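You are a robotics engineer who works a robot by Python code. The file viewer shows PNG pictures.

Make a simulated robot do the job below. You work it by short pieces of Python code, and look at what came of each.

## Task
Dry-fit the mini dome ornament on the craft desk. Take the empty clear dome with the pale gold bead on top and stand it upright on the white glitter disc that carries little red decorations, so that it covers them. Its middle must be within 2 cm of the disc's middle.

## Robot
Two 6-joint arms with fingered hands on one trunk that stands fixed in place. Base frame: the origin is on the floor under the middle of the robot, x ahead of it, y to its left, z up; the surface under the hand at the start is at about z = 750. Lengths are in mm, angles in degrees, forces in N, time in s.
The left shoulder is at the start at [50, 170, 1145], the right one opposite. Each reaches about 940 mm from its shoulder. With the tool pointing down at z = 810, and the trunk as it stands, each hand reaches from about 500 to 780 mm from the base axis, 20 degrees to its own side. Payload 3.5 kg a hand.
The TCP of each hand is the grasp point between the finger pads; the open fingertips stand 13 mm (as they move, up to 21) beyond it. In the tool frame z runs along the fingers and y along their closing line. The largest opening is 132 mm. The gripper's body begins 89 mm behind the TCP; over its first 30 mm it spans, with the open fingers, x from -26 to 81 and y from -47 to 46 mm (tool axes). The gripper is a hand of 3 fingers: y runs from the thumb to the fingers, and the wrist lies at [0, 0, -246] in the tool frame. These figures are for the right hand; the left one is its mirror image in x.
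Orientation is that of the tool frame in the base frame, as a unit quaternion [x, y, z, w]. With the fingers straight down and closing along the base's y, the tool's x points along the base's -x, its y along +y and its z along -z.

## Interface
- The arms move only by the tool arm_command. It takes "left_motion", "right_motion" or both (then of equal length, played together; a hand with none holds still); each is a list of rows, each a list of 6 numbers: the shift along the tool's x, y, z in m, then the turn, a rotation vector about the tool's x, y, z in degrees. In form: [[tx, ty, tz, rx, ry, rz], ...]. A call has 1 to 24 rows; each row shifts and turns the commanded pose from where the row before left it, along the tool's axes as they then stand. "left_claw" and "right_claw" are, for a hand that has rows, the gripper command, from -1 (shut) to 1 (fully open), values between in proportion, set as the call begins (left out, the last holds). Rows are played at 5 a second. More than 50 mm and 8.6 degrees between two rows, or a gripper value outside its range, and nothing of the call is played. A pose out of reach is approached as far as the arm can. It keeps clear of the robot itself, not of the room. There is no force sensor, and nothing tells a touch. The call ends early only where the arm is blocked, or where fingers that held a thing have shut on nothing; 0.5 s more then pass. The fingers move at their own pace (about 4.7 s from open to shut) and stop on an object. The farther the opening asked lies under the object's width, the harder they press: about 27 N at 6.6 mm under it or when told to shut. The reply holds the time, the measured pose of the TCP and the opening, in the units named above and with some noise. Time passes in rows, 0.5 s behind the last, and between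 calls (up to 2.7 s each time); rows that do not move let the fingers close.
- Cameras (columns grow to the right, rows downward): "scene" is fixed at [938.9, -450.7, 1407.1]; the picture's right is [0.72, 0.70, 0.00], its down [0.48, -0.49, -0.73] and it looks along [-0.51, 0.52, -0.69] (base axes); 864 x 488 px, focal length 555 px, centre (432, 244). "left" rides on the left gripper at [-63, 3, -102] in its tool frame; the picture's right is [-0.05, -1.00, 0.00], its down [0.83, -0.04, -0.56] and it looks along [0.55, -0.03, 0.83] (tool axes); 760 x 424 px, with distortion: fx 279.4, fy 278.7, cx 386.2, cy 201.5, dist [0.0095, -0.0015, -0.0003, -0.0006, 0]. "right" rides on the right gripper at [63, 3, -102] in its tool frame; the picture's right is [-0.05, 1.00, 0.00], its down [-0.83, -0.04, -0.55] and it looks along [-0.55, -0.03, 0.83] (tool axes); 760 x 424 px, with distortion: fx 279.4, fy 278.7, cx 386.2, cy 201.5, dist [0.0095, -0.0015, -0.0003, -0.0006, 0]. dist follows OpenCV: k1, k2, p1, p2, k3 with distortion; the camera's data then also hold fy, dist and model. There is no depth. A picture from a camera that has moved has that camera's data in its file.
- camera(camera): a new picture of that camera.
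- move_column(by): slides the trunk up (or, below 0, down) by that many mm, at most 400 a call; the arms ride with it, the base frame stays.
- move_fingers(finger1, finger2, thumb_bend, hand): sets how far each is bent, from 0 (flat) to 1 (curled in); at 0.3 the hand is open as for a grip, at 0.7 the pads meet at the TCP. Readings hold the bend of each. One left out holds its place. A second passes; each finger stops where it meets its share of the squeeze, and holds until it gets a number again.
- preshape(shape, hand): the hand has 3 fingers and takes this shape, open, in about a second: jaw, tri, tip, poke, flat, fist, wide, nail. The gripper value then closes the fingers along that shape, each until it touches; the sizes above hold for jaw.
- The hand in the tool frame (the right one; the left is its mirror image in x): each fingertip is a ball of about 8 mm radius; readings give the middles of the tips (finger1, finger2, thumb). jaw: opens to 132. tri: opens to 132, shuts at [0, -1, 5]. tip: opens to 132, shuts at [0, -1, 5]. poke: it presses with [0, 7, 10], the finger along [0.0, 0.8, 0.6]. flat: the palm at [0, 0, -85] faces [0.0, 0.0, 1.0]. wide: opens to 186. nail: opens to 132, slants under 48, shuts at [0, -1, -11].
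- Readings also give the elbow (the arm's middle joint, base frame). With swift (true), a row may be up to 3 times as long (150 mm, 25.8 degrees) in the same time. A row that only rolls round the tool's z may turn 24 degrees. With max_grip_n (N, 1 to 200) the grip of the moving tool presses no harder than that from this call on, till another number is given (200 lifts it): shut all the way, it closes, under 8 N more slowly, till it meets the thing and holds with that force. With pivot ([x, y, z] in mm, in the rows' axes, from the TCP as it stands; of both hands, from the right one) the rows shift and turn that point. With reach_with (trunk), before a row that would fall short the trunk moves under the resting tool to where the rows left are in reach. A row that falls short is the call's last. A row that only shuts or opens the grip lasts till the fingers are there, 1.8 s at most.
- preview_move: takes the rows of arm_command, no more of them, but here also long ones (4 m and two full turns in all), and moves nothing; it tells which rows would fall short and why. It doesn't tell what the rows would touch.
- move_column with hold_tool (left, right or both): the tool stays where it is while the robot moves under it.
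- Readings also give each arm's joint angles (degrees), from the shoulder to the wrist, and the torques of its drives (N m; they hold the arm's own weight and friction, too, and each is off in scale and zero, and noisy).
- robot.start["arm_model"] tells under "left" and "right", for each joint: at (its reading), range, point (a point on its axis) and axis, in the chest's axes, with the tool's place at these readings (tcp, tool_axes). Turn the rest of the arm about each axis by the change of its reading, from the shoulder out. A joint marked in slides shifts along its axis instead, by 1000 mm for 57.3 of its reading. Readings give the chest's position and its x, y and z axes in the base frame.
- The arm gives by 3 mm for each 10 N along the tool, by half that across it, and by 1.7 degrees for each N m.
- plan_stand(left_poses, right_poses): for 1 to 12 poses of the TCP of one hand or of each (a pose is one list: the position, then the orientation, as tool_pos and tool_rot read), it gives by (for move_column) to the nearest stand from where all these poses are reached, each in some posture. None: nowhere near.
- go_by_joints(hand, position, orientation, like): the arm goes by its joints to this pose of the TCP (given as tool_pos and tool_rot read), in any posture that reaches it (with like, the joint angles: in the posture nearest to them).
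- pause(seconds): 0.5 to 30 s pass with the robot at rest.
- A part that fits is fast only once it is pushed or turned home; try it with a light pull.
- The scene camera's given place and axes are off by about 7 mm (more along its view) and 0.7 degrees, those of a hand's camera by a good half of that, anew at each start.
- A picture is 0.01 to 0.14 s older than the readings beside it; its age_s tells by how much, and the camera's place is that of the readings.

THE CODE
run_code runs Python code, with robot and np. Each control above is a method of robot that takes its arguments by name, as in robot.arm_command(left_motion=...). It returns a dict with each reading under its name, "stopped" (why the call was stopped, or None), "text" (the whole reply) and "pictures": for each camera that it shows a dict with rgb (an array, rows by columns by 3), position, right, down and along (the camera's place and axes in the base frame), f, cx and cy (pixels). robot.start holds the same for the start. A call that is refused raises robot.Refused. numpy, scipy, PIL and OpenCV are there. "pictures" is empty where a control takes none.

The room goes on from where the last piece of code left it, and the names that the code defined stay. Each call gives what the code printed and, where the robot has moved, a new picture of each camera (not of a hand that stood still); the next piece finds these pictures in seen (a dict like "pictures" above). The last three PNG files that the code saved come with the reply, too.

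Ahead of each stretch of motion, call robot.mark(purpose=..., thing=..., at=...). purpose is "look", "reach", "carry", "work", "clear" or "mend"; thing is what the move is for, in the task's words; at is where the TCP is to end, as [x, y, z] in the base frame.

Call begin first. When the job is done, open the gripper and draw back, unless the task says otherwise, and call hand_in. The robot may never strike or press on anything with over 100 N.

Request:
begin()

```text
The code runs in /workdir/runs/start0.
clock: 0.0
left_tool_pos: [642.2, 192.6, 977.0]
left_tool_rot: [0.0, 1.0, 0.0, 0.0]
left_width: 131.7
left_shape: jaw
left_bend: [0.3, 0.3, 0.3]
left_fingertips: [[-11.2, 73.9, 5.3], [12.4, 74.3, 5.4], [0.3, -74.9, 3.9]]
left_joint angles: [2.1, 97.7, 0.0, 10.2, 0.0, -97.7, 87.8]
left_joint torques: [-0.5, 14.99, 0.58, 4.94, 0.2, 0.23, 0.04]
left_elbow: [542.4, 189.0, 1214.1]
right_tool_pos: [591.1, -315.6, 1024.5]
right_tool_rot: [0.0, 1.0, 0.0, 0.0]
right_width: 131.8
right_shape: jaw
right_bend: [0.3, 0.3, 0.3]
right_fingertips: [[12.6, 74.1, 4.7], [-11.8, 74.3, 4.3], [1.0, -74.6, 4.3]]
right_joint angles: [15.0, 102.8, 0.0, 8.8, 0.0, -102.8, -105.0]
right_joint torques: [-0.44, 13.49, -0.26, 4.66, 0.02, 0.08, -0.03]
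right_elbow: [496.7, -290.0, 1249.8]
trunk travel left (down, up): [-630.0, 80.0]
chest position: [-0.3, -0.2, 1144.8]
chest axes: [[1.0, -0.0002, -0.0003], [0.0002, 1.0, 0.0001], [0.0003, -0.0001, 1.0]]
at 0 s; pictures: scene, right, left
```

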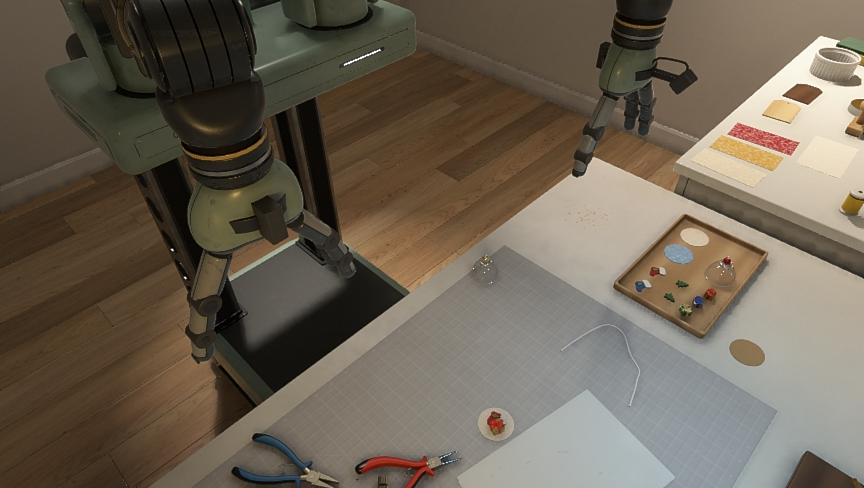

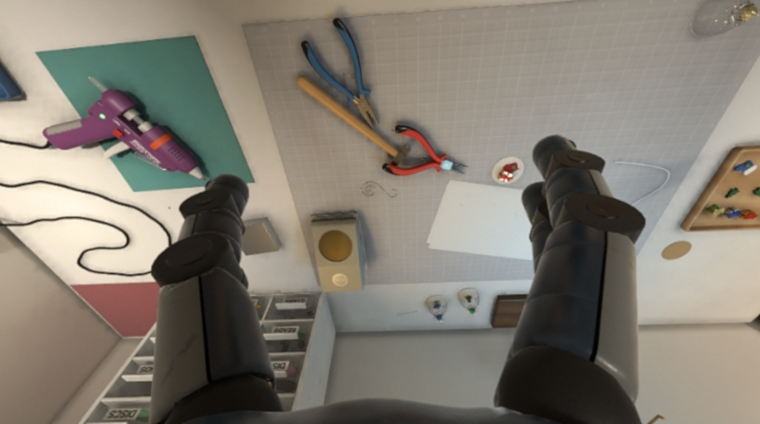

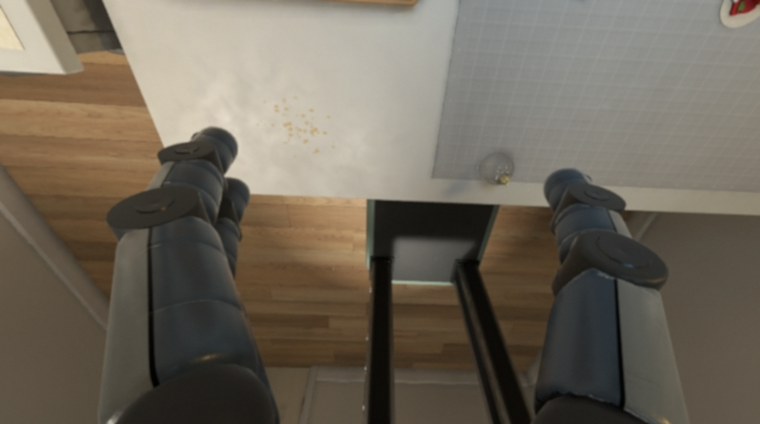

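```python
from PIL import Image
import cv2
S=robot.start
print(S.keys())
for k,p in S['pictures'].items():
    print(k,{a:(b if a!='rgb' else b.shape) for a,b in p.items()})
print(S['arm_model'])
def crop(p,c,r,name,s=8):
    im=Image.fromarray(p['rgb']).crop((c[0]-r,c[1]-r,c[0]+r,c[1]+r)).resize((2*r*s,2*r*s),Image.BICUBIC)
    if name: im.save(name)
    return im
P=S['pictures']
def row(ims,name):
    W=sum(i.width for i in ims);H=max(i.height for i in ims)
    o=Image.new('RGB',(W,H));x=0
    for i in ims:o.paste(i,(x,0));x+=i.width
    o.save(name)
row([crop(P['scene'],(486,270),30,None),crop(P['scene'],(496,424),30,None),crop(P['scene'],(722,272),30,None)],'a.png')
row([crop(P['left'],(498,170),30,None),crop(P['right'],(725,30),35,None,7),crop(P['right'],(508,171),30,None)],'b.png')
```

```text
dict_keys(['stopped', 'text', 'clock', 'left_tool_pos', 'left_tool_rot', 'left_width', 'left_shape', 'left_bend', 'left_fingertips', 'left_joint angles', 'left_joint torques', 'left_elbow', 'right_tool_pos', 'right_tool_rot', 'right_width', 'right_shape', 'right_bend', 'right_fingertips', 'right_joint angles', 'right_joint torques', 'right_elbow', 'trunk travel left (down, up)', 'chest position', 'chest axes', 'pictures', 'arm_model'])
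scene {'position': array([ 938.9, -450.7, 1407.1]), 'right': array([0.7153, 0.6988, 0.    ]), 'down': array([ 0.4796, -0.491 , -0.7273]), 'along': array([-0.5082,  0.5202, -0.6864]), 'f': 554.8, 'cx': 432.0, 'cy': 244.0, 'age_s': 0.033, 'rgb': (488, 864, 3)}
right {'position': array([ 528.2, -311.9, 1126.9]), 'right': array([ 5.170e-02,  9.986e-01, -5.000e-04]), 'down': array([ 0.8305, -0.0428,  0.5554]), 'along': array([ 0.5547, -0.0292, -0.8316]), 'f': 279.4, 'cx': 386.2, 'cy': 201.5, 'fy': 278.7, 'dist': array([ 0.0095, -0.0015, -0.0003, -0.0006,  0.    ]), 'model': 'radial', 'age_s': 0.048, 'rgb': (424, 760, 3)}
left {'position': array([ 703.9,  195.8, 1079.5]), 'right': array([ 0.0516, -0.9987, -0.0015]), 'down': array([-0.8307, -0.0437,  0.5551]), 'along': array([-0.5544, -0.0274, -0.8318]), 'f': 279.4, 'cx': 386.2, 'cy': 201.5, 'fy': 278.7, 'dist': array([ 0.0095, -0.0015, -0.0003, -0.0006,  0.    ]), 'model': 'radial', 'age_s': 0.038, 'rgb': (424, 760, 3)}
{'left': {'at': [2.14, 97.71, 0.01, 10.15, -0.01, -97.7, 87.85], 'range': [[-107.0, 107.0], [38.0, 138.0], [0.0, 0.0], [0.0, 16.0], [-164.0, 164.0], [-115.0, 115.0], [-172.0, 172.0]], 'point': [[49.7, 170.1, -129.3], [49.7, 170.2, 0.7], [346.8, 181.3, 41.0], [542.1, 188.6, 67.5], [542.1, 188.6, 67.5], [641.1, 192.3, 81.0], [641.1, 192.3, 16.0]], 'axis': [[-0.0003, 0.0001, 1.0], [0.0374, -0.9993, 0.0001], [0.0, 0.0, 0.0], [0.9902, 0.0371, 0.1344], [-0.9902, -0.0371, -0.1344], [0.0374, -0.9993, 0.0], [-0.0004, 0.0, 1.0]], 'slides': [False, False, False, True, False, False, False], 'tcp': [641.2, 192.3, -165.4], 'tool_axes': [[-1.0, 0.0002, -0.0004], [0.0002, 1.0, 0.0], [0.0004, 0.0, -1.0]]}, 'right': {'at': [15.02, 102.77, 0.0, 8.81, 0.0, -102.78, -105.01], 'range': [[-107.0, 107.0], [38.0, 138.0], [0.0, 0.0], [0.0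, 16.0], [-164.0, 164.0], [-115.0, 115.0], [-172.0, 172.0]], 'point': [[49.7, -169.9, -129.3], [49.7, -169.8, 0.7], [332.3, -245.6, 67.2], [495.9, -289.5, 105.6], [495.9, -289.5, 105.6], [590.1, -314.8, 127.8], [590.1, -314.8, 62.8]], 'axis': [[0.0003, -0.0001, -1.0], [-0.2591, -0.9659, 0.0001], [0.0, 0.0, 0.0], [0.9419, -0.2527, 0.2214], [0.9419, -0.2527, 0.2214], [-0.2591, -0.9658, 0.0001], [0.0002, -0.0002, -1.0]], 'slides': [False, False, False, True, False, False, False], 'tcp': [590.1, -314.8, -118.6], 'tool_axes': [[-1.0, 0.0002, -0.0002], [0.0002, 1.0, -0.0002], [0.0002, -0.0002, -1.0]]}}
at 0 s; pictures: a.png, b.png
```

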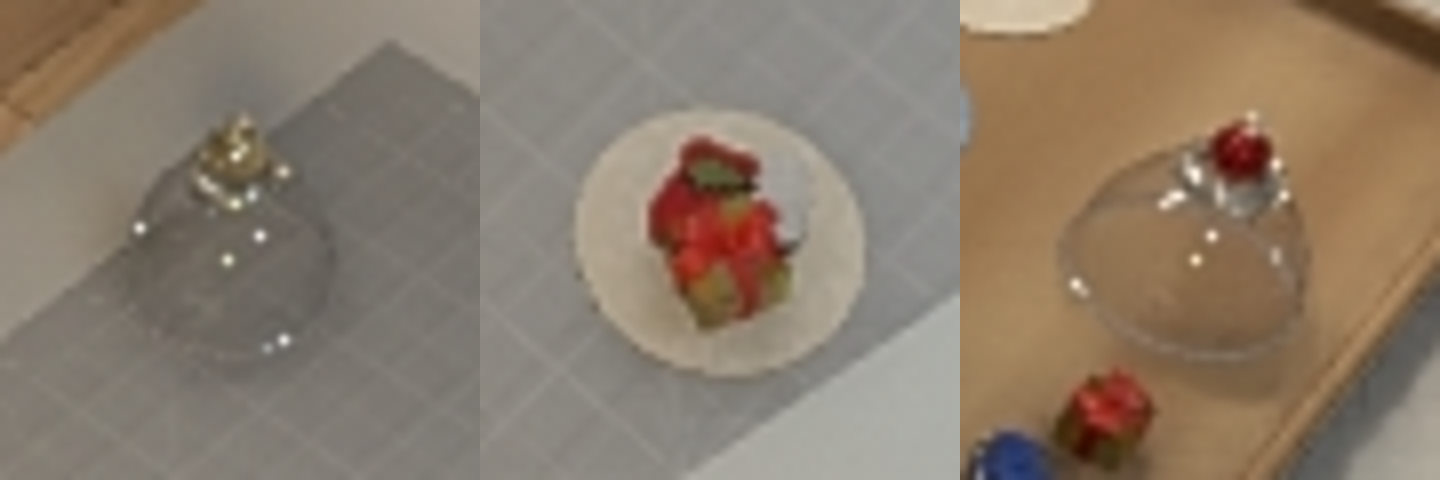

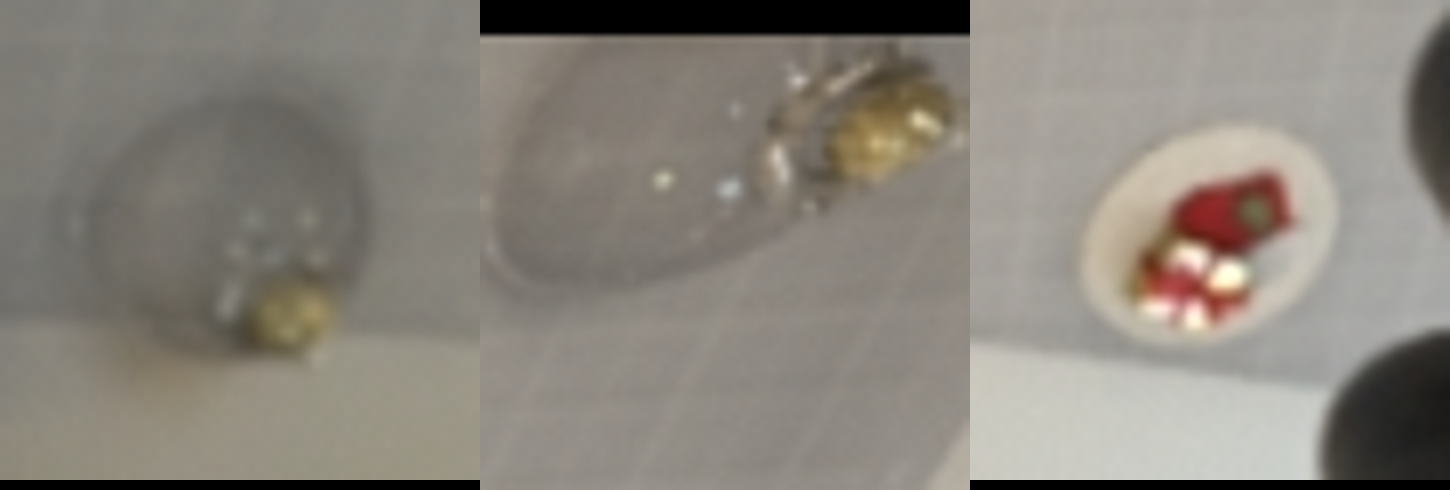

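```python
from scipy.spatial.transform import Rotation as R
def avg(cam,n=8):
    ps=[robot.camera(camera=cam)['pictures'][cam] for _ in range(n)]
    p=dict(ps[-1]); p['rgb']=np.mean([q['rgb'].astype(float) for q in ps],0).round().astype(np.uint8)
    for k in ['position','right','down','along']:
        p[k]=np.mean([q[k] for q in ps],0)
    return p
def K(p): return np.array([[p['f'],0,p['cx']],[0,p.get('fy',p['f']),p['cy']],[0,0,1.]])
def ray(p,uv):
    d=np.array(p.get('dist',np.zeros(5)),float)
    x,y=cv2.undistortPoints(np.array([[uv]],float),K(p),d)[0,0]
    v=x*p['right']+y*p['down']+p['along']
    return np.array(p['position']),v/np.linalg.norm(v)
def onz(p,uv,z):
    o,v=ray(p,uv); return o+v*(z-o[2])/v[2]
def proj(p,X):
    X=np.atleast_2d(X)-p['position']
    C=np.stack([X@p['right'],X@p['down'],X@p['along']],1)
    return cv2.projectPoints(C,np.zeros(3),np.zeros(3),K(p),np.array(p.get('dist',np.zeros(5)),float))[0][:,0]
def tri(obs):
    A=np.zeros((3,3));b=np.zeros(3);rs=[ray(p,uv) for p,uv in obs]
    for o,v in rs:
        M=np.eye(3)-np.outer(v,v);A+=M;b+=M@o
    X=np.linalg.solve(A,b)
    return X.round(1),[round(float(np.linalg.norm(np.cross(X-o,v))),1) for o,v in rs]
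A0={c:avg(c) for c in ['scene','left','right']}
P=A0
row([crop(P['scene'],(486,270),30,None),crop(P['scene'],(496,424),30,None),crop(P['left'],(730,30),30,None)],'a.png')
row([crop(P['left'],(498,170),30,None),crop(P['right'],(725,30),35,None,7),crop(P['right'],(508,171),30,None)],'b.png')
print('bead',tri([(P['scene'],(456+237/8-.5,240+157/8-.5)),(P['left'],(468+291/8-.5,140+316/8-.5)),(P['right'],(690+(875-480)/7-.5,-5+135/7-.5))]))
print('disc',tri([(P['scene'],(466+240/8-.5,394+243/8-.5)),(P['right'],(478+(1210-970)/8-.5,141+234/8-.5))]))
for z in (745,750,755):
    print(z,onz(P['scene'],(495.5,423.9),z),onz(P['right'],(507.5,169.8),z),onz(P['left'],(468+228/8,140+220/8),z),onz(P['scene'],(456+228/8,240+280/8),z))
print('matcorner',tri([(P['scene'],(504.5,244.5)),(P['left'],(432,177))]))
print(robot.camera(camera='scene')['text'])
```

```text
bead (array([553.1,  51.8, 785.5]), [10.1, 5.9, 5.7])
disc (array([ 741.1, -130.2,  733. ]), [1.7, 1.7])
745 [ 744.47434983 -134.11488134  745.        ] [ 734.25965997 -137.47549321  745.        ] [543.01781969  41.19543676 745.        ] [562.13868957  58.27160766 745.        ]
750 [ 745.94259972 -136.50564647  750.        ] [ 731.56183776 -139.7591343   750.        ] [545.42263554  43.50641678 750.        ] [564.98388902  54.42799183 750.        ]
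755 [ 747.41084961 -138.8964116   755.        ] [ 728.86401556 -142.0427754   755.        ] [547.82745139  45.8173968  755.        ] [567.82908846  50.58437601 755.        ]
matcorner (array([539.6, 128.7, 758.7]), [7.1, 7.1])
taken
at 0 s; pictures: a.png, b.png
```

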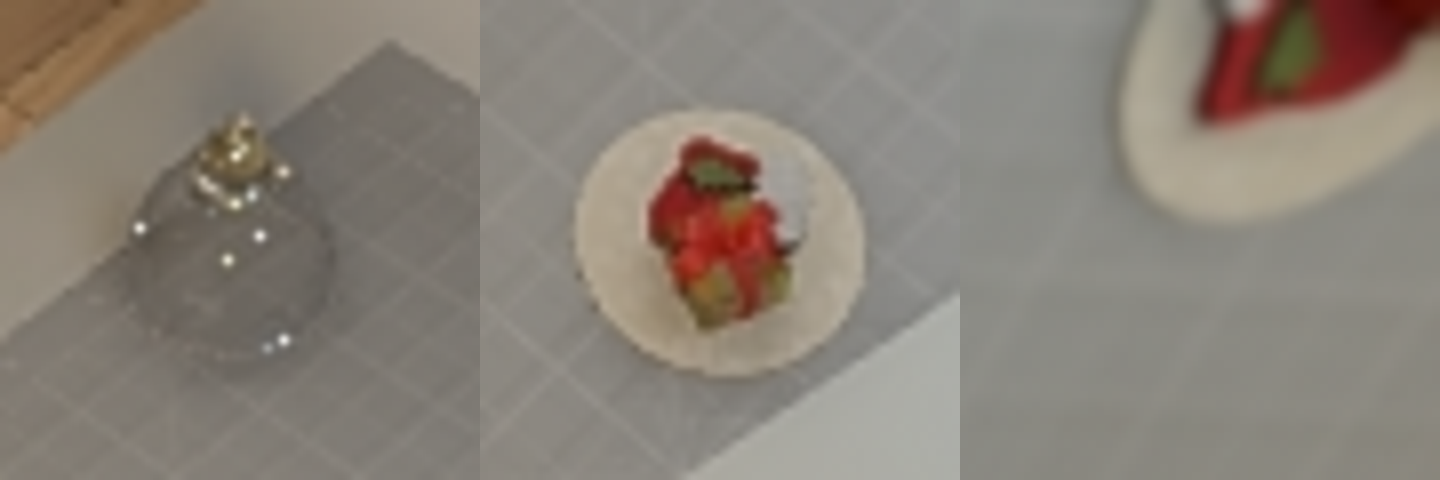

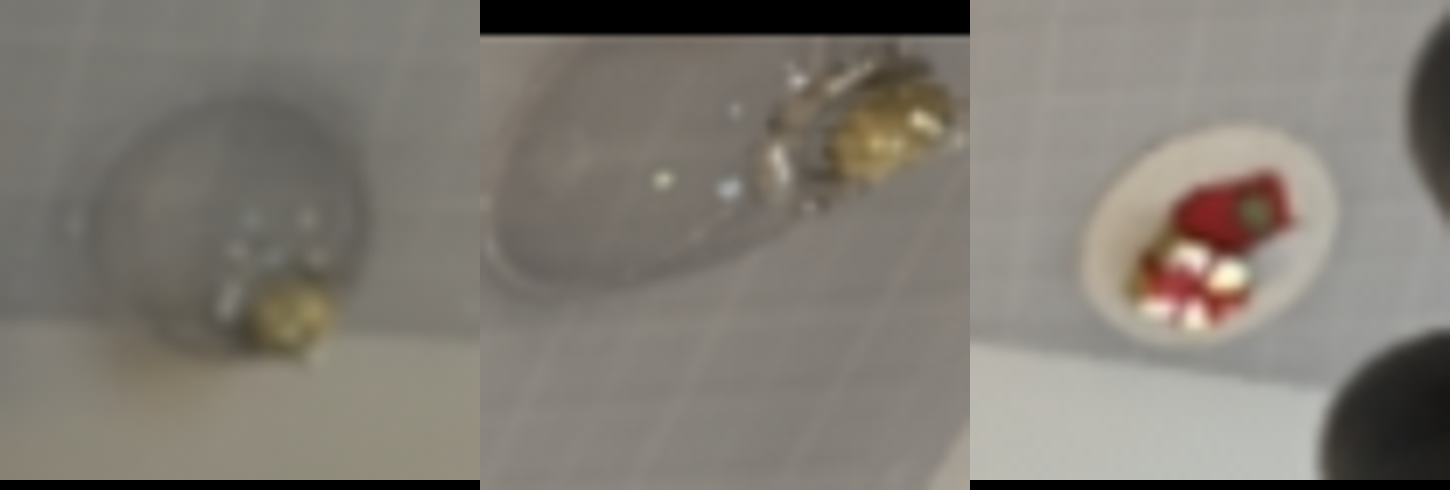

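```python
for c in A0:
    im=Image.fromarray(A0[c]['rgb']); im.resize((im.width*2,im.height*2),Image.BICUBIC).save(c+'2.png')
```

```text
at 0 s; pictures: scene2.png, left2.png, right2.png
```

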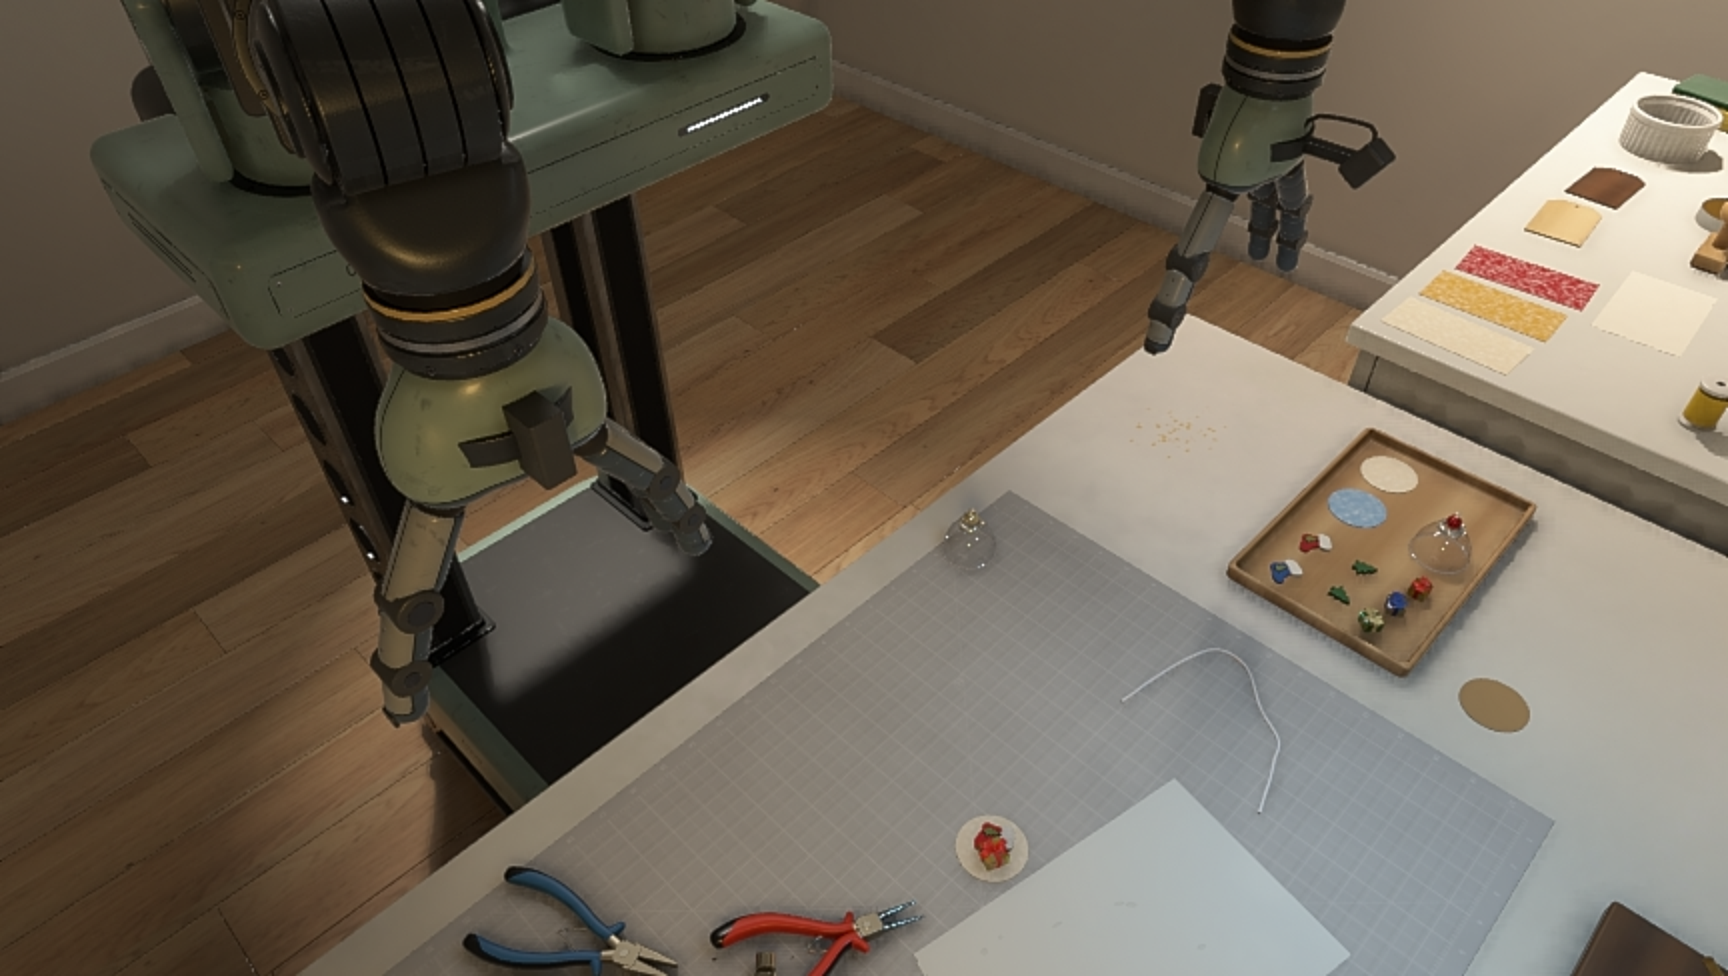

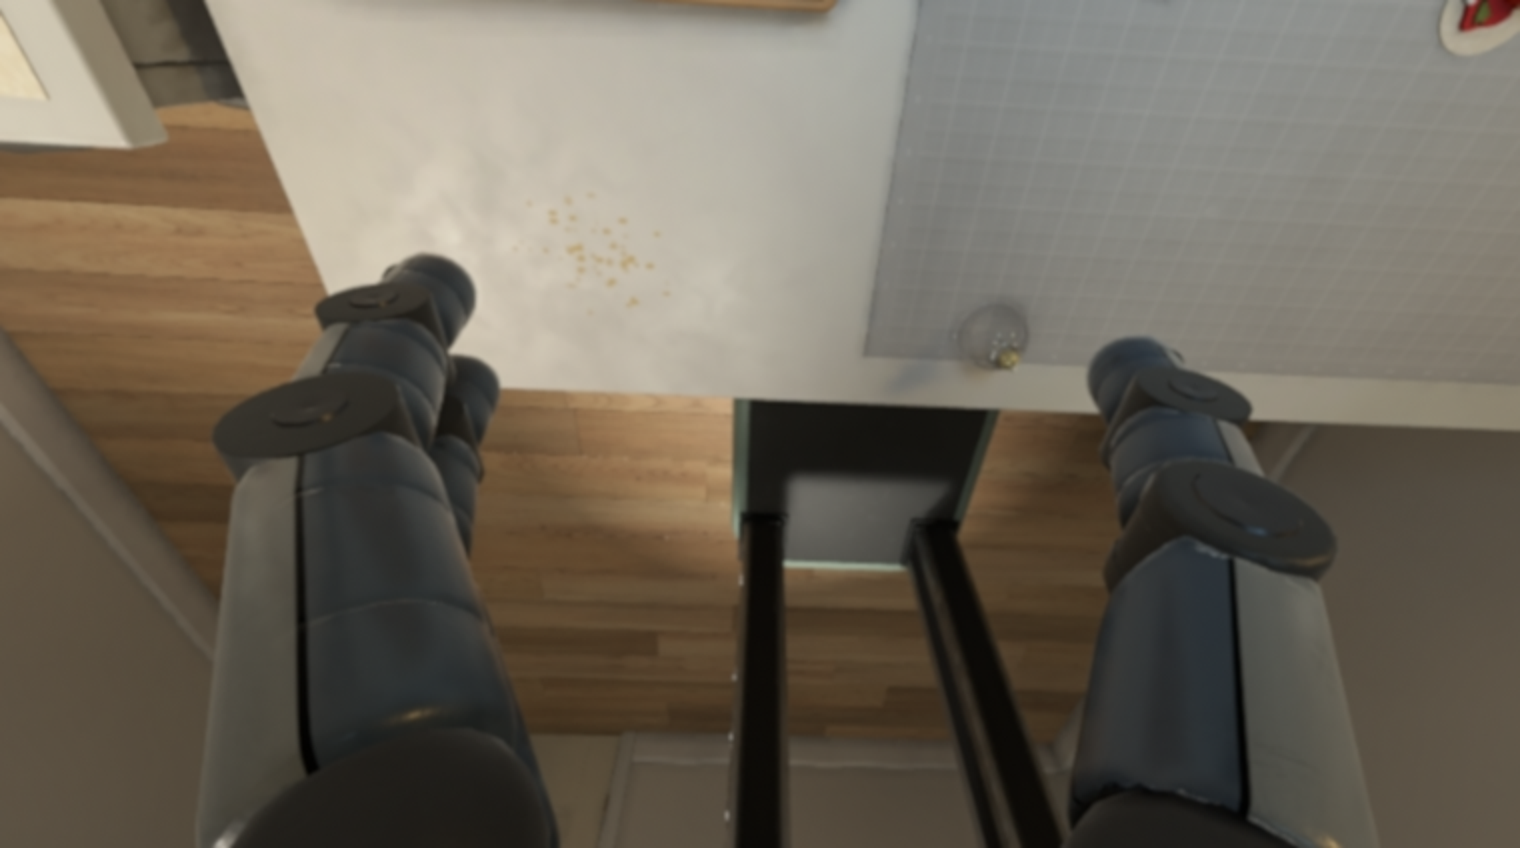

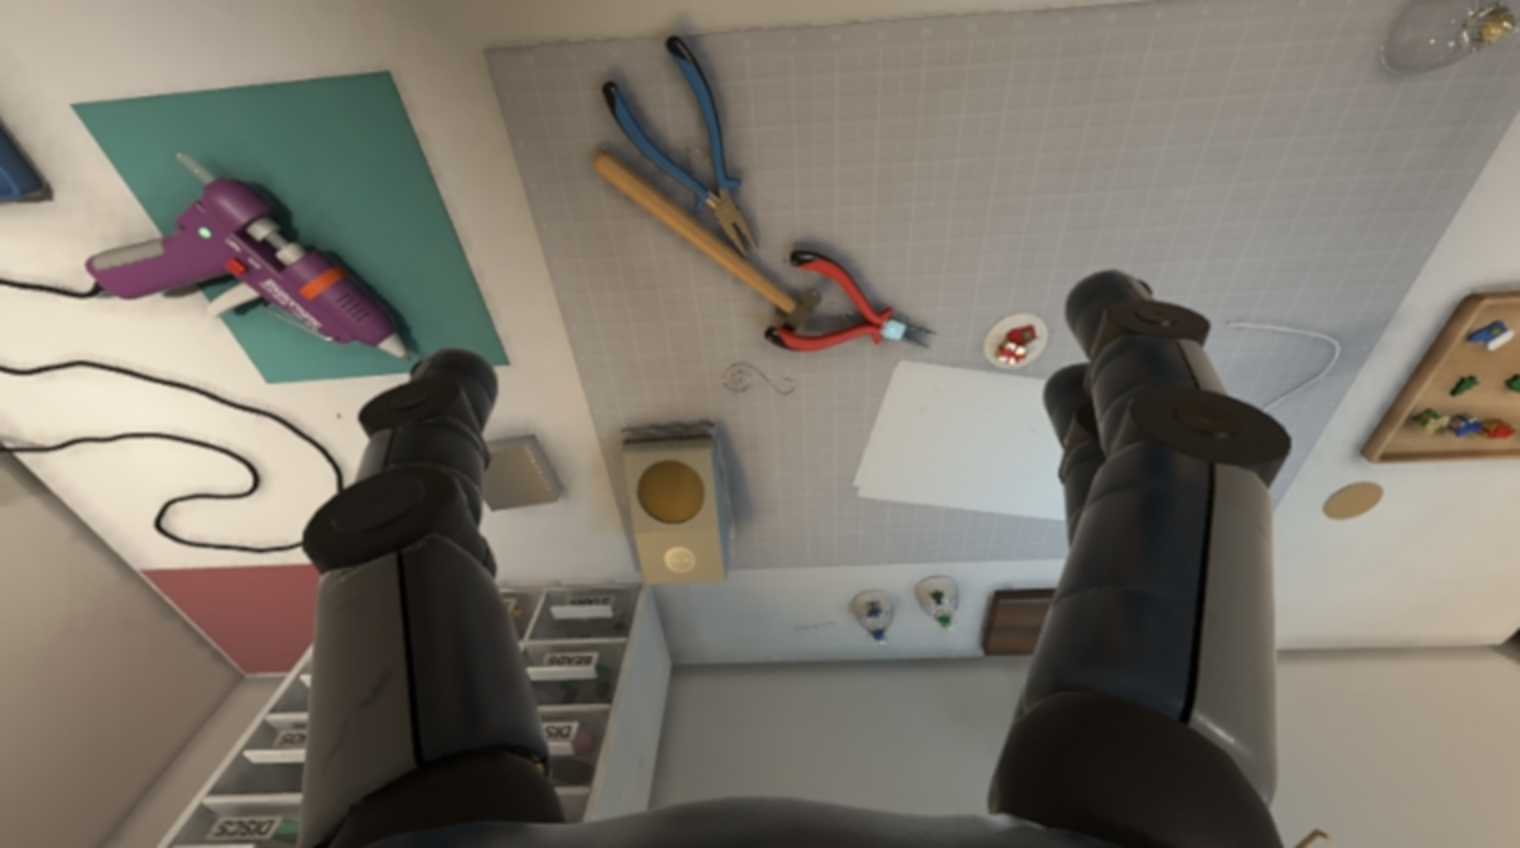

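```python
from scipy.optimize import least_squares
views={'s0':('scene',A0['scene']),'l0':('left',A0['left']),'r0':('right',A0['right'])}
h=lambda u,v:(u/2-.5,v/2-.5)
LM={ # name: (height over the desk or None, obs)
'matc':(1,{'s0':h(1009,490),'l0':h(864,355)}),
'bead':(None,{'s0':h(971,519),'l0':h(1009,359),'r0':h(1494,27)}),
'disc':(3,{'s0':h(992,848.5),'r0':h(1016,340.5)}),
'paper':(2,{'s0':h(915,954),'r0':h(901,360)}),
'wire':(2,{'s0':h(1123,700),'r0':h(1229,324)}),
'kraft':(1,{'s0':h(1494,705),'r0':h(1353,500)}),
'b1':(None,{'s0':h(511,874),'r0':h(676,44)}),
'b2':(None,{'s0':h(471,942),'r0':h(610,90)}),
'r1':(None,{'s0':h(717,938),'r0':h(796,258)}),
'tree':(None,{'s0':h(1339,595),'r0':h(1465,385)}),
'side':(None,{'s0':h(1350,325),'l0':h(130,147)}),
'strip':(None,{'s0':h(1382,320),'l0':h(47,99)}),
}
def tips(r,hand):
    return np.array(r[hand+'_tool_pos'])+R.from_quat(r[hand+'_tool_rot']).apply(r[hand+'_fingertips'])
tr,tl=tips(S,'right'),tips(S,'left')
KN=[('s0',tr[2],h(403,705),2),('s0',tr[1],h(693,537),2),('s0',tl[2],h(1158,340),1.2),('s0',tl[1],h(1259,250),1.2),('s0',tl[0],h(1288,259),1.2),
('r0',tr[2],h(455,390),3),('r0',tr[0],h(1108,310),3),('r0',tr[1],h(1078,397),3),('l0',tl[2],h(1133,378),3),('l0',tl[0],h(432,295),3),('l0',tl[1],h(466,388),3)]
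ci={'scene':0,'left':1,'right':2}
def fix(p,e):
    B=np.stack([p['right'],p['down'],p['along']],1)
    q=dict(p); q['position']=p['position']+B@e[:3]
    B2=B@R.from_rotvec(np.radians(e[3:])).as_matrix()
    q['right'],q['down'],q['along']=B2.T
    return q
def ba(verbose=True):
    names=list(LM)
    x0=np.r_[np.zeros(18),750,np.concatenate([tri([(views[v][1],uv) for v,uv in LM[n][1].items()])[0] for n in names])]
    sig=np.r_[4,4,7,.5,.5,.5,2.3,2.3,4,.3,.3,.3,2.3,2.3,4,.3,.3,.3]
    def res(x,lab=None):
        V={v:fix(p,x[6*ci[c]:6*ci[c]+6]) for v,(c,p) in views.items()}
        out=list(x[:18]/sig)+[(x[18]-750)/6]
        for i,n in enumerate(names):
            X=x[19+3*i:22+3*i]
            if LM[n][0] is not None: out.append((X[2]-x[18]-LM[n][0])/1.)
            for v,uv in LM[n][1].items():
                d=proj(V[v],X)[0]-uv; out+=list(d/.6)
                if lab is not None: lab.append((n,v,d.round(1).tolist()))
        for v,X,uv,s in KN:
            d=proj(V[v],X)[0]-uv; out+=list(d/s)
            if lab is not None: lab.append(('tip',v,d.round(1).tolist()))
        return np.array(out)
    s=least_squares(res,x0,loss='soft_l1',f_scale=2)
    sd=np.sqrt(np.diag(np.linalg.inv(s.jac.T@s.jac)))
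    lab=[];res(s.x,lab)
    E={c:s.x[6*i:6*i+6] for c,i in ci.items()}
    X={n:s.x[19+3*i:22+3*i] for i,n in enumerate(names)}
    if verbose:
        print(lab); print({c:e.round(2) for c,e in E.items()},'desk',s.x[18].round(1),sd[18].round(1))
        for i,n in enumerate(names): print(n,X[n].round(1),sd[19+3*i:22+3*i].round(1))
    return E,X,s.x[18]
E,X,zd=ba()
sc=fix(A0['scene'],E['scene']); lf=fix(A0['left'],E['left'])
print('disc dia',np.linalg.norm(onz(sc,(466+96/8-.5,424),zd+3)-onz(sc,(466+386/8-.5,424),zd+3)))
print('dome dia',np.linalg.norm(onz(sc,(456+124/8-.5,274),zd+1)-onz(sc,(456+335/8-.5,274),zd+1)),onz(sc,(456+229/8-.5,240+278/8-.5),zd+1))
def ori(tilt,yaw=0): return R.from_euler('z',yaw,degrees=True)*R.from_euler('y',-tilt,degrees=True)*R.from_quat([0,1,0,0])
for t in (0,5,8,12):
    q=ori(t).as_quat().tolist()
    print(t,ori(t).apply([0,0,1]).round(2),robot.plan_stand(right_poses=[[*X['bead'][:2],768]+q,[*X['disc'][:2],770]+q,[*X['disc'][:2],830]+q])['text'])
```

```text
[('matc', 's0', [0.1, 0.1]), ('matc', 'l0', [0.0, 0.1]), ('bead', 's0', [-0.1, -0.1]), ('bead', 'l0', [-0.0, -0.1]), ('bead', 'r0', [-0.0, 0.0]), ('disc', 's0', [-0.1, -0.2]), ('disc', 'r0', [-0.1, 0.3]), ('paper', 's0', [-0.1, 0.2]), ('paper', 'r0', [0.2, -0.1]), ('wire', 's0', [0.1, 0.6]), ('wire', 'r0', [0.2, -0.4]), ('kraft', 's0', [-0.1, -0.3]), ('kraft', 'r0', [-0.1, 0.3]), ('b1', 's0', [0.3, -0.1]), ('b1', 'r0', [-0.3, -0.1]), ('b2', 's0', [-0.3, 0.0]), ('b2', 'r0', [0.3, 0.1]), ('r1', 's0', [-0.1, 0.1]), ('r1', 'r0', [0.1, 0.0]), ('tree', 's0', [0.1, -0.5]), ('tree', 'r0', [-0.3, -0.1]), ('side', 's0', [0.4, -0.0]), ('side', 'l0', [0.1, 0.1]), ('strip', 's0', [-0.4, 0.1]), ('strip', 'l0', [-0.1, -0.1]), ('tip', 's0', [-0.1, -1.5]), ('tip', 's0', [0.3, 0.4]), ('tip', 's0', [0.6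, -0.2]), ('tip', 's0', [-0.1, -0.1]), ('tip', 's0', [-0.3, 1.3]), ('tip', 'r0', [-2.3, -1.7]), ('tip', 'r0', [0.7, -1.2]), ('tip', 'r0', [2.4, 3.0]), ('tip', 'l0', [-1.4, 0.5]), ('tip', 'l0', [1.0, -0.7]), ('tip', 'l0', [-1.9, 1.3])]
{'scene': array([-3.07, -4.06,  1.3 ,  0.22, -0.7 ,  0.25]), 'left': array([-3.36,  1.39,  1.23, -0.05, -0.17, -0.09]), 'right': array([ 1.8 , -0.3 , -5.66, -0.04, -0.43,  0.15])} desk 749.1 1.7
matc [524.6 130.8 750. ] [1.4 1.3 1.7]
bead [546.3  51.8 786.2] [1.1 1.2 1.5]
disc [ 731.2 -139.8  751.6] [1.3 1.2 1.9]
paper [ 742.8 -225.1  751.3] [1.4 1.1 1.8]
wire [725.   14.1 751.7] [1.2 1.6 1.9]
kraft [915.3 197.1 749.7] [1.5 2.6 2. ]
b1 [ 528.4 -367.1  757.4] [1.4 1.3 2.8]
b2 [ 548.7 -408.4  757.6] [1.4 1.4 2.7]
r1 [ 654.1 -303.8  760.4] [1.3 1.1 2.3]
tree [787.5 211.8 755.7] [1.3 2.8 2.6]
side [638.9 500.5 791.7] [2.8 9.  7.3]
strip [658.2 520.5 796.5] [2.5 9.9 7.4]
disc dia 46.5208590518942
dome dia 43.2152474374856 [546.34610948  52.74067451 750.05495112]
0 [ 0.  0. -1.] by: None
5 [ 0.09  0.   -1.  ] by: None
8 [ 0.14  0.   -0.99] by: -100.0
12 [ 0.21  0.   -0.98] by: -100.0
at 0 s; pictures: scene
```

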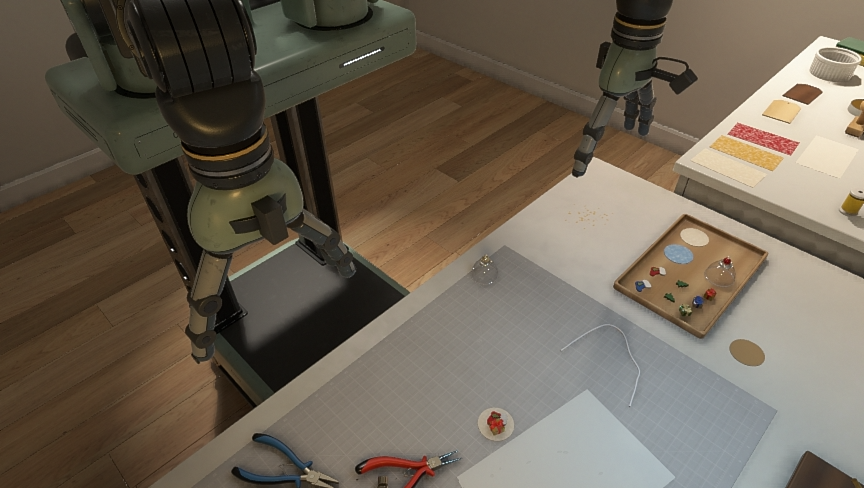

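```python
from scipy.spatial.transform import Slerp
def rows_from(p0,r0,poses):
    out=[];p=np.array(p0,float);r=r0
    for q,s in poses:
        q=np.array(q,float)
        out.append([*(r.inv().apply(q-p)/1000),*np.degrees((r.inv()*s).as_rotvec())]);p,r=q,s
    return [[float(a) for a in x] for x in out]
p0=np.array(S['right_tool_pos']);r0=R.from_quat(S['right_tool_rot'])
for t in (0,4,6,8,10,12):
  for yaw in (0,):
    o=ori(t,yaw)
    ps=[([546,52,850],o),([546,52,766],o),([546,52,815],o),([731,-140,815],o),([731,-140,767],o),([736,-140,767],o)]
    print(t,robot.preview_move(right_motion=rows_from(p0,r0,ps))['text'])
im=[crop(A0['scene'],(486,270),22,None,14),crop(A0['scene'],(721,272),22,None,14)]
def stretch(i):
    a=np.array(i).astype(float);lo,hi=np.percentile(a,[1,97]);return Image.fromarray(np.clip((a-lo)/(hi-lo)*255,0,255).astype(np.uint8))
row([stretch(i) for i in im],'a.png')
```

```text
0 every row is in reach
right fingertips at the last pose, as now bent (base frame): [[723.0, -65.0, 763.0], [747.0, -65.0, 763.0], [735.0, -214.0, 764.0]]
4 every row is in reach
right fingertips at the last pose, as now bent (base frame): [[724.0, -65.0, 762.0], [748.0, -65.0, 764.0], [736.0, -214.0, 764.0]]
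6 every row is in reach
right fingertips at the last pose, as now bent (base frame): [[724.0, -65.0, 762.0], [748.0, -65.0, 764.0], [736.0, -214.0, 764.0]]
8 every row is in reach
right fingertips at the last pose, as now bent (base frame): [[724.0, -65.0, 761.0], [748.0, -65.0, 765.0], [736.0, -214.0, 764.0]]
10 every row is in reach
right fingertips at the last pose, as now bent (base frame): [[724.0, -65.0, 761.0], [748.0, -65.0, 765.0], [736.0, -214.0, 764.0]]
12 every row is in reach
right fingertips at the last pose, as now bent (base frame): [[725.0, -65.0, 760.0], [748.0, -65.0, 765.0], [736.0, -214.0, 764.0]]
at 0 s; pictures: scene, a.png
```

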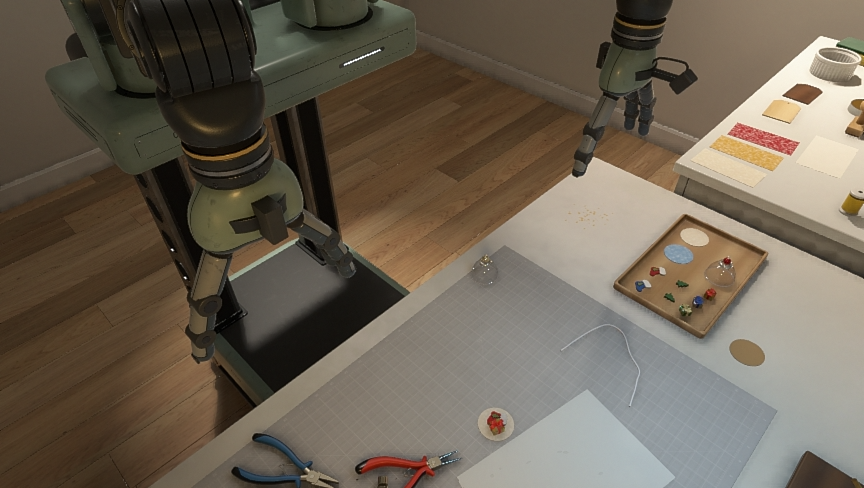

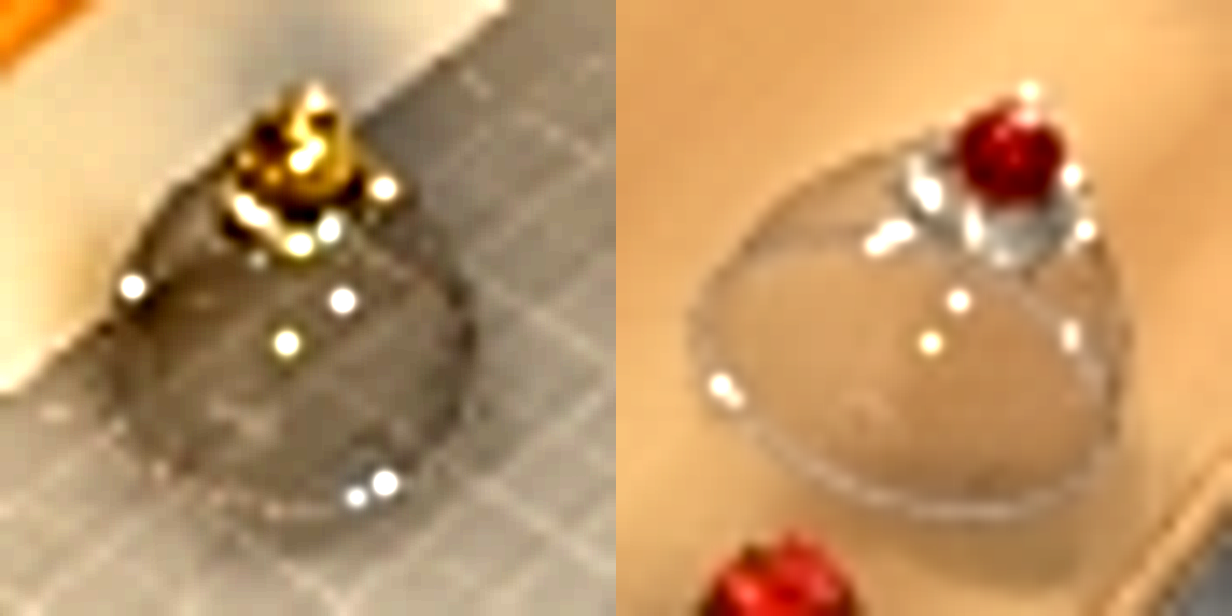

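```python
from PIL import ImageDraw
from scipy.spatial import ConvexHull
rt=fix(A0['right'],E['right'])
th=np.linspace(0,2*np.pi,73)
def circ(c,r): return np.array(c)+np.stack([r*np.cos(th),r*np.sin(th),0*th],1)
def over(p,c,r,s,curves,st=True):
    im=crop(p,c,r,None,s)
    if st: im=stretch(im)
    d=ImageDraw.Draw(im)
    for uv,col in curves:
        for u,v in uv:
            x,y=(u+.5-c[0]+r)*s,(v+.5-c[1]+r)*s; d.ellipse([x-1,y-1,x+1,y+1],fill=col)
    return im
def sil(p,c,prof):
    uv=np.concatenate([proj(p,circ([c[0],c[1],c[2]+z],r)) for r,z in prof]); return uv[ConvexHull(uv).vertices]
zz=np.linspace(0,1,15)
ell=[(21.5*np.sqrt(1-z*z),31*z) for z in zz]; par=[(21.5*np.sqrt(1-z),31*z) for z in zz]
D=np.array([546.3,52,750.])
b=onz(sc,(699+(1010-616)/14-.5,250+153/14-.5),789);D2=np.array([b[0],b[1],753])
row([over(rt,(725,25),40,9,[(sil(rt,D,ell),'red'),(sil(rt,D,par),'cyan')],False),over(sc,(486,270),22,14,[(sil(sc,D,ell),'red'),(sil(sc,D,par),'cyan')])],'a.png')
row([over(sc,(721,272),22,14,[(sil(sc,D2,ell),'red'),(sil(sc,D2,par),'cyan')]),crop(rt,(452,305),35,None,10)],'b.png')
```

```text
at 0 s; pictures: a.png, b.png
```

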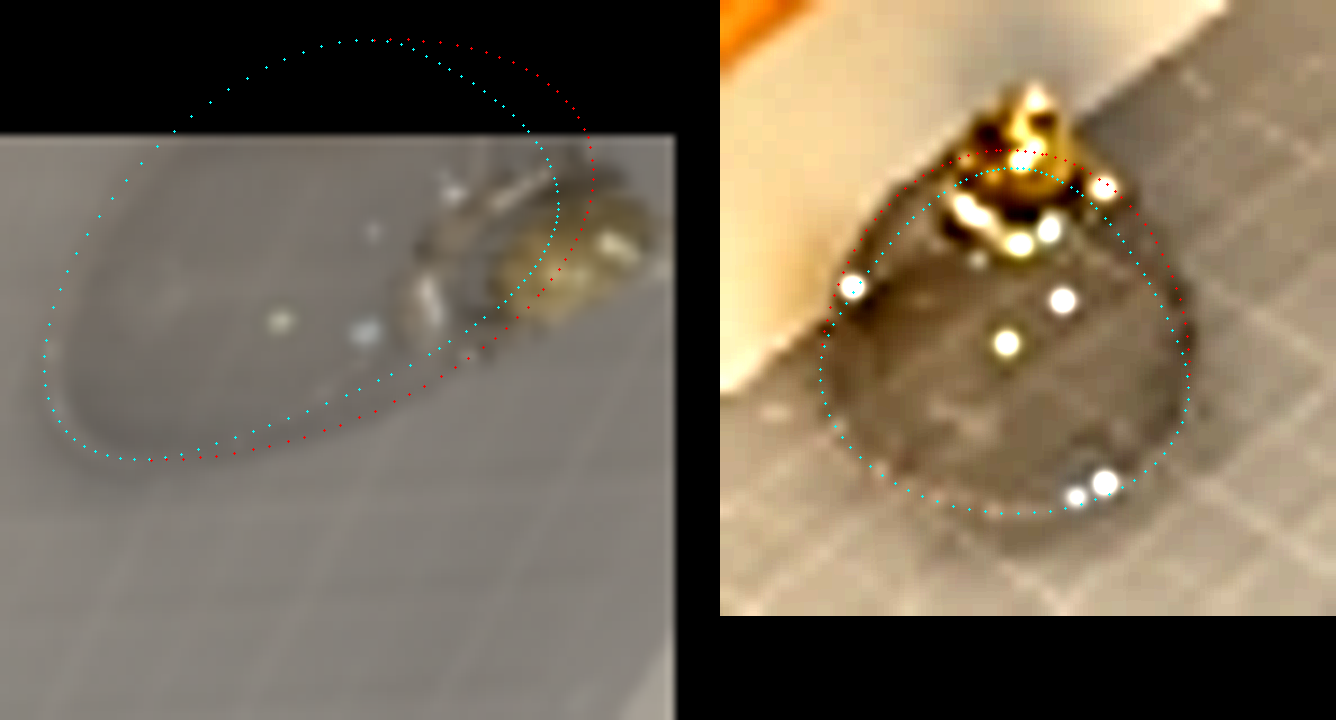

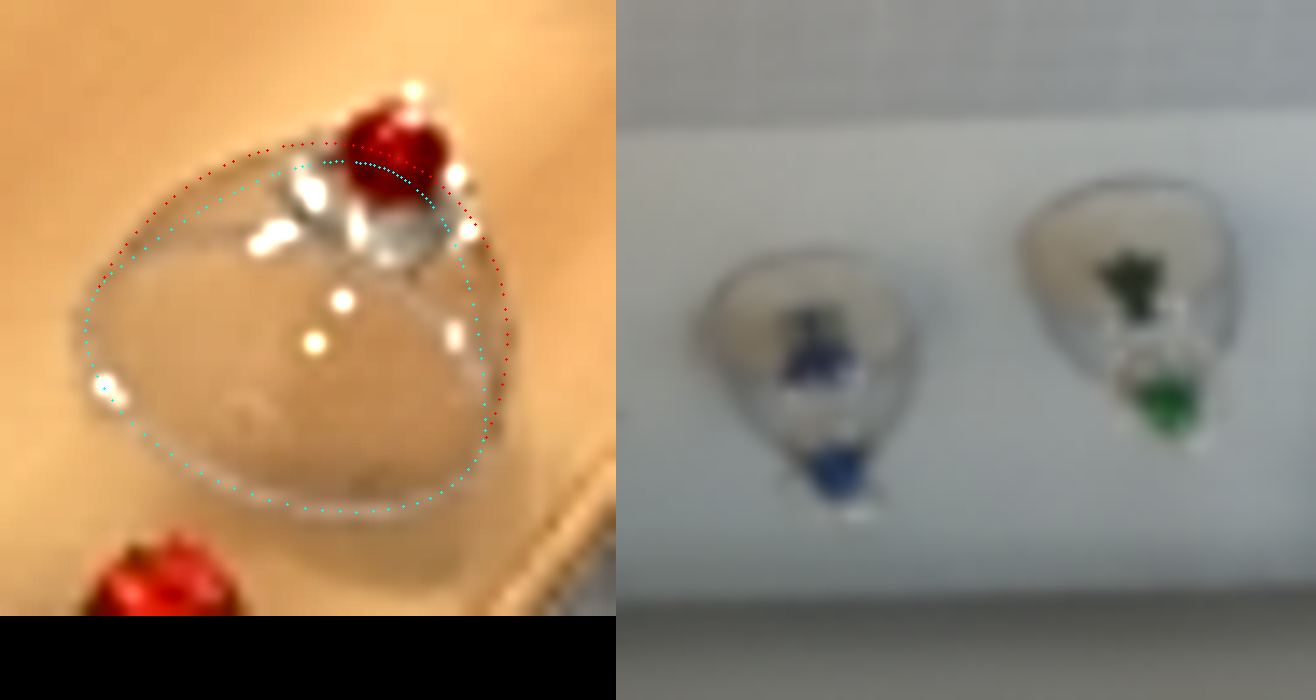

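```python
O=ori(4)
cmd=[p0.copy(),r0]
def play(poses,**kw):
    global last
    r=robot.arm_command(right_motion=rows_from(cmd[0],cmd[1],poses),**kw)
    cmd[0],cmd[1]=np.array(poses[-1][0],float),poses[-1][1]
    last=r
    print('stopped',r['stopped']);print({k:r[k] for k in r if k.startswith('right_') or k in('clock','chest position')})
    return r
def bez(ctrl,n,o1=None):
    from math import comb
    C=np.array([cmd[0]]+list(ctrl),float);m=len(C)-1
    u=np.linspace(0,1,400);B=sum(comb(m,k)*(u**k*(1-u)**(m-k))[:,None]*C[k] for k in range(m+1))
    L=np.r_[0,np.cumsum(np.linalg.norm(np.diff(B,axis=0),axis=1))];L/=L[-1]
    s=(1-np.cos(np.pi*np.arange(1,n+1)/n))/2
    sl=Slerp([0,1],R.concatenate([cmd[1],o1 if o1 is not None else cmd[1]]))
    return [(np.array([np.interp(a,L,B[:,j]) for j in range(3)]),sl(min(a,1))) for a in s]
ps=bez([[550,30,900],[546,52,825]],18,O)
print(np.abs(np.array(rows_from(*cmd,ps))).max(0))
robot.mark(purpose='reach',thing='empty clear dome with the pale gold bead',at=[546,52,772])
r1=play(ps,right_claw=0.0)
```

```text
[0.0045947  0.03374785 0.01643894 0.         0.34729636 0.        ]
stopped None
{'clock': 4.9, 'right_tool_pos': [544.4, 53.1, 825.7], 'right_tool_rot': [0.001, 0.999, 0.0, 0.034], 'right_width': 65.3, 'right_shape': 'jaw', 'right_bend': [0.5, 0.5, 0.5], 'right_fingertips': [[12.2, 41.4, 4.9], [-12.2, 41.1, 5.7], [-0.4, -42.2, 3.2]], 'right_joint angles': [-25.0, 82.2, 0.0, 6.4, -1.7, -78.6, -64.6], 'right_joint torques': [-0.31, 13.07, -0.18, -4.22, 0.02, 0.06, -0.04], 'right_elbow': [436.1, 10.6, 1085.8], 'chest position': [-0.4, 0.3, 1144.8]}
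at 5 s; pictures: scene, right
```

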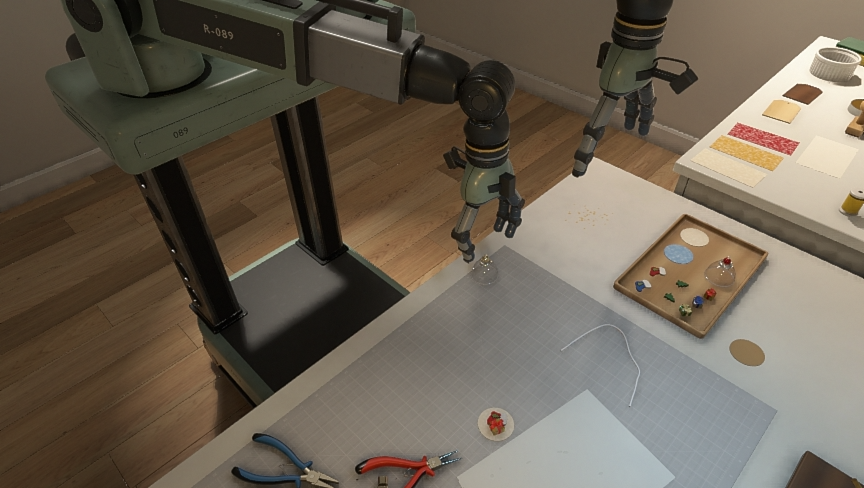

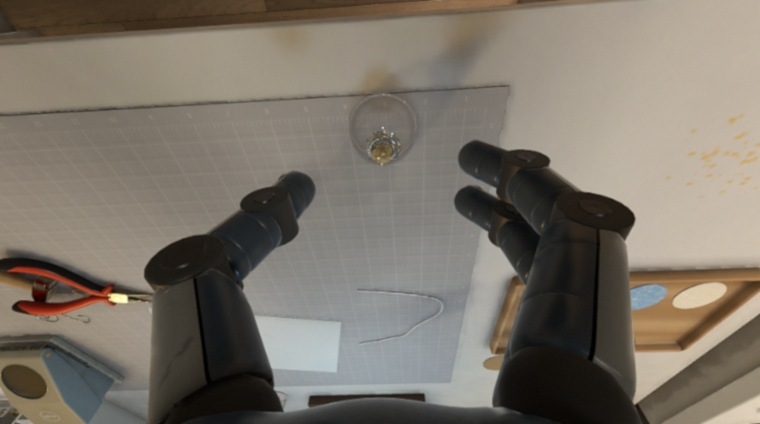

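```python
A1={c:avg(c) for c in ['scene','right']}
print({k:v for k,v in A1['right'].items() if k!='rgb'})
im=Image.fromarray(A1['right']['rgb']); im.resize((im.width*2,im.height*2),Image.BICUBIC).save('right2.png')
rt1=fix(A1['right'],E['right']);sc1=fix(A1['scene'],E['scene'])
t1=tips(r1,'right');print(t1)
row([over(rt1,(384,130),45,8,[(proj(rt1,circ(D,21.5)),'red'),(proj(rt1,X['bead']),'cyan')]),over(sc1,(490,250),45,8,[(proj(sc1,t1),'red')],False)],'a.png')
```

```text
{'position': array([476.8,  57.4, 923.6]), 'right': array([0.0536, 0.9985, 0.0044]), 'down': array([ 0.7903, -0.0452,  0.611 ]), 'along': array([ 0.6103, -0.0292, -0.7916]), 'f': 279.4, 'cx': 386.2, 'cy': 201.5, 'fy': 278.7, 'dist': array([ 0.0095, -0.0015, -0.0003, -0.0006,  0.    ]), 'model': 'radial', 'age_s': 0.027}
[[532.64418881  94.52397979 819.98468711]
 [557.04147112  94.17513366 820.84545547]
 [544.93225256  10.89906681 822.53172832]]
at 5 s; pictures: right2.png, a.png
```

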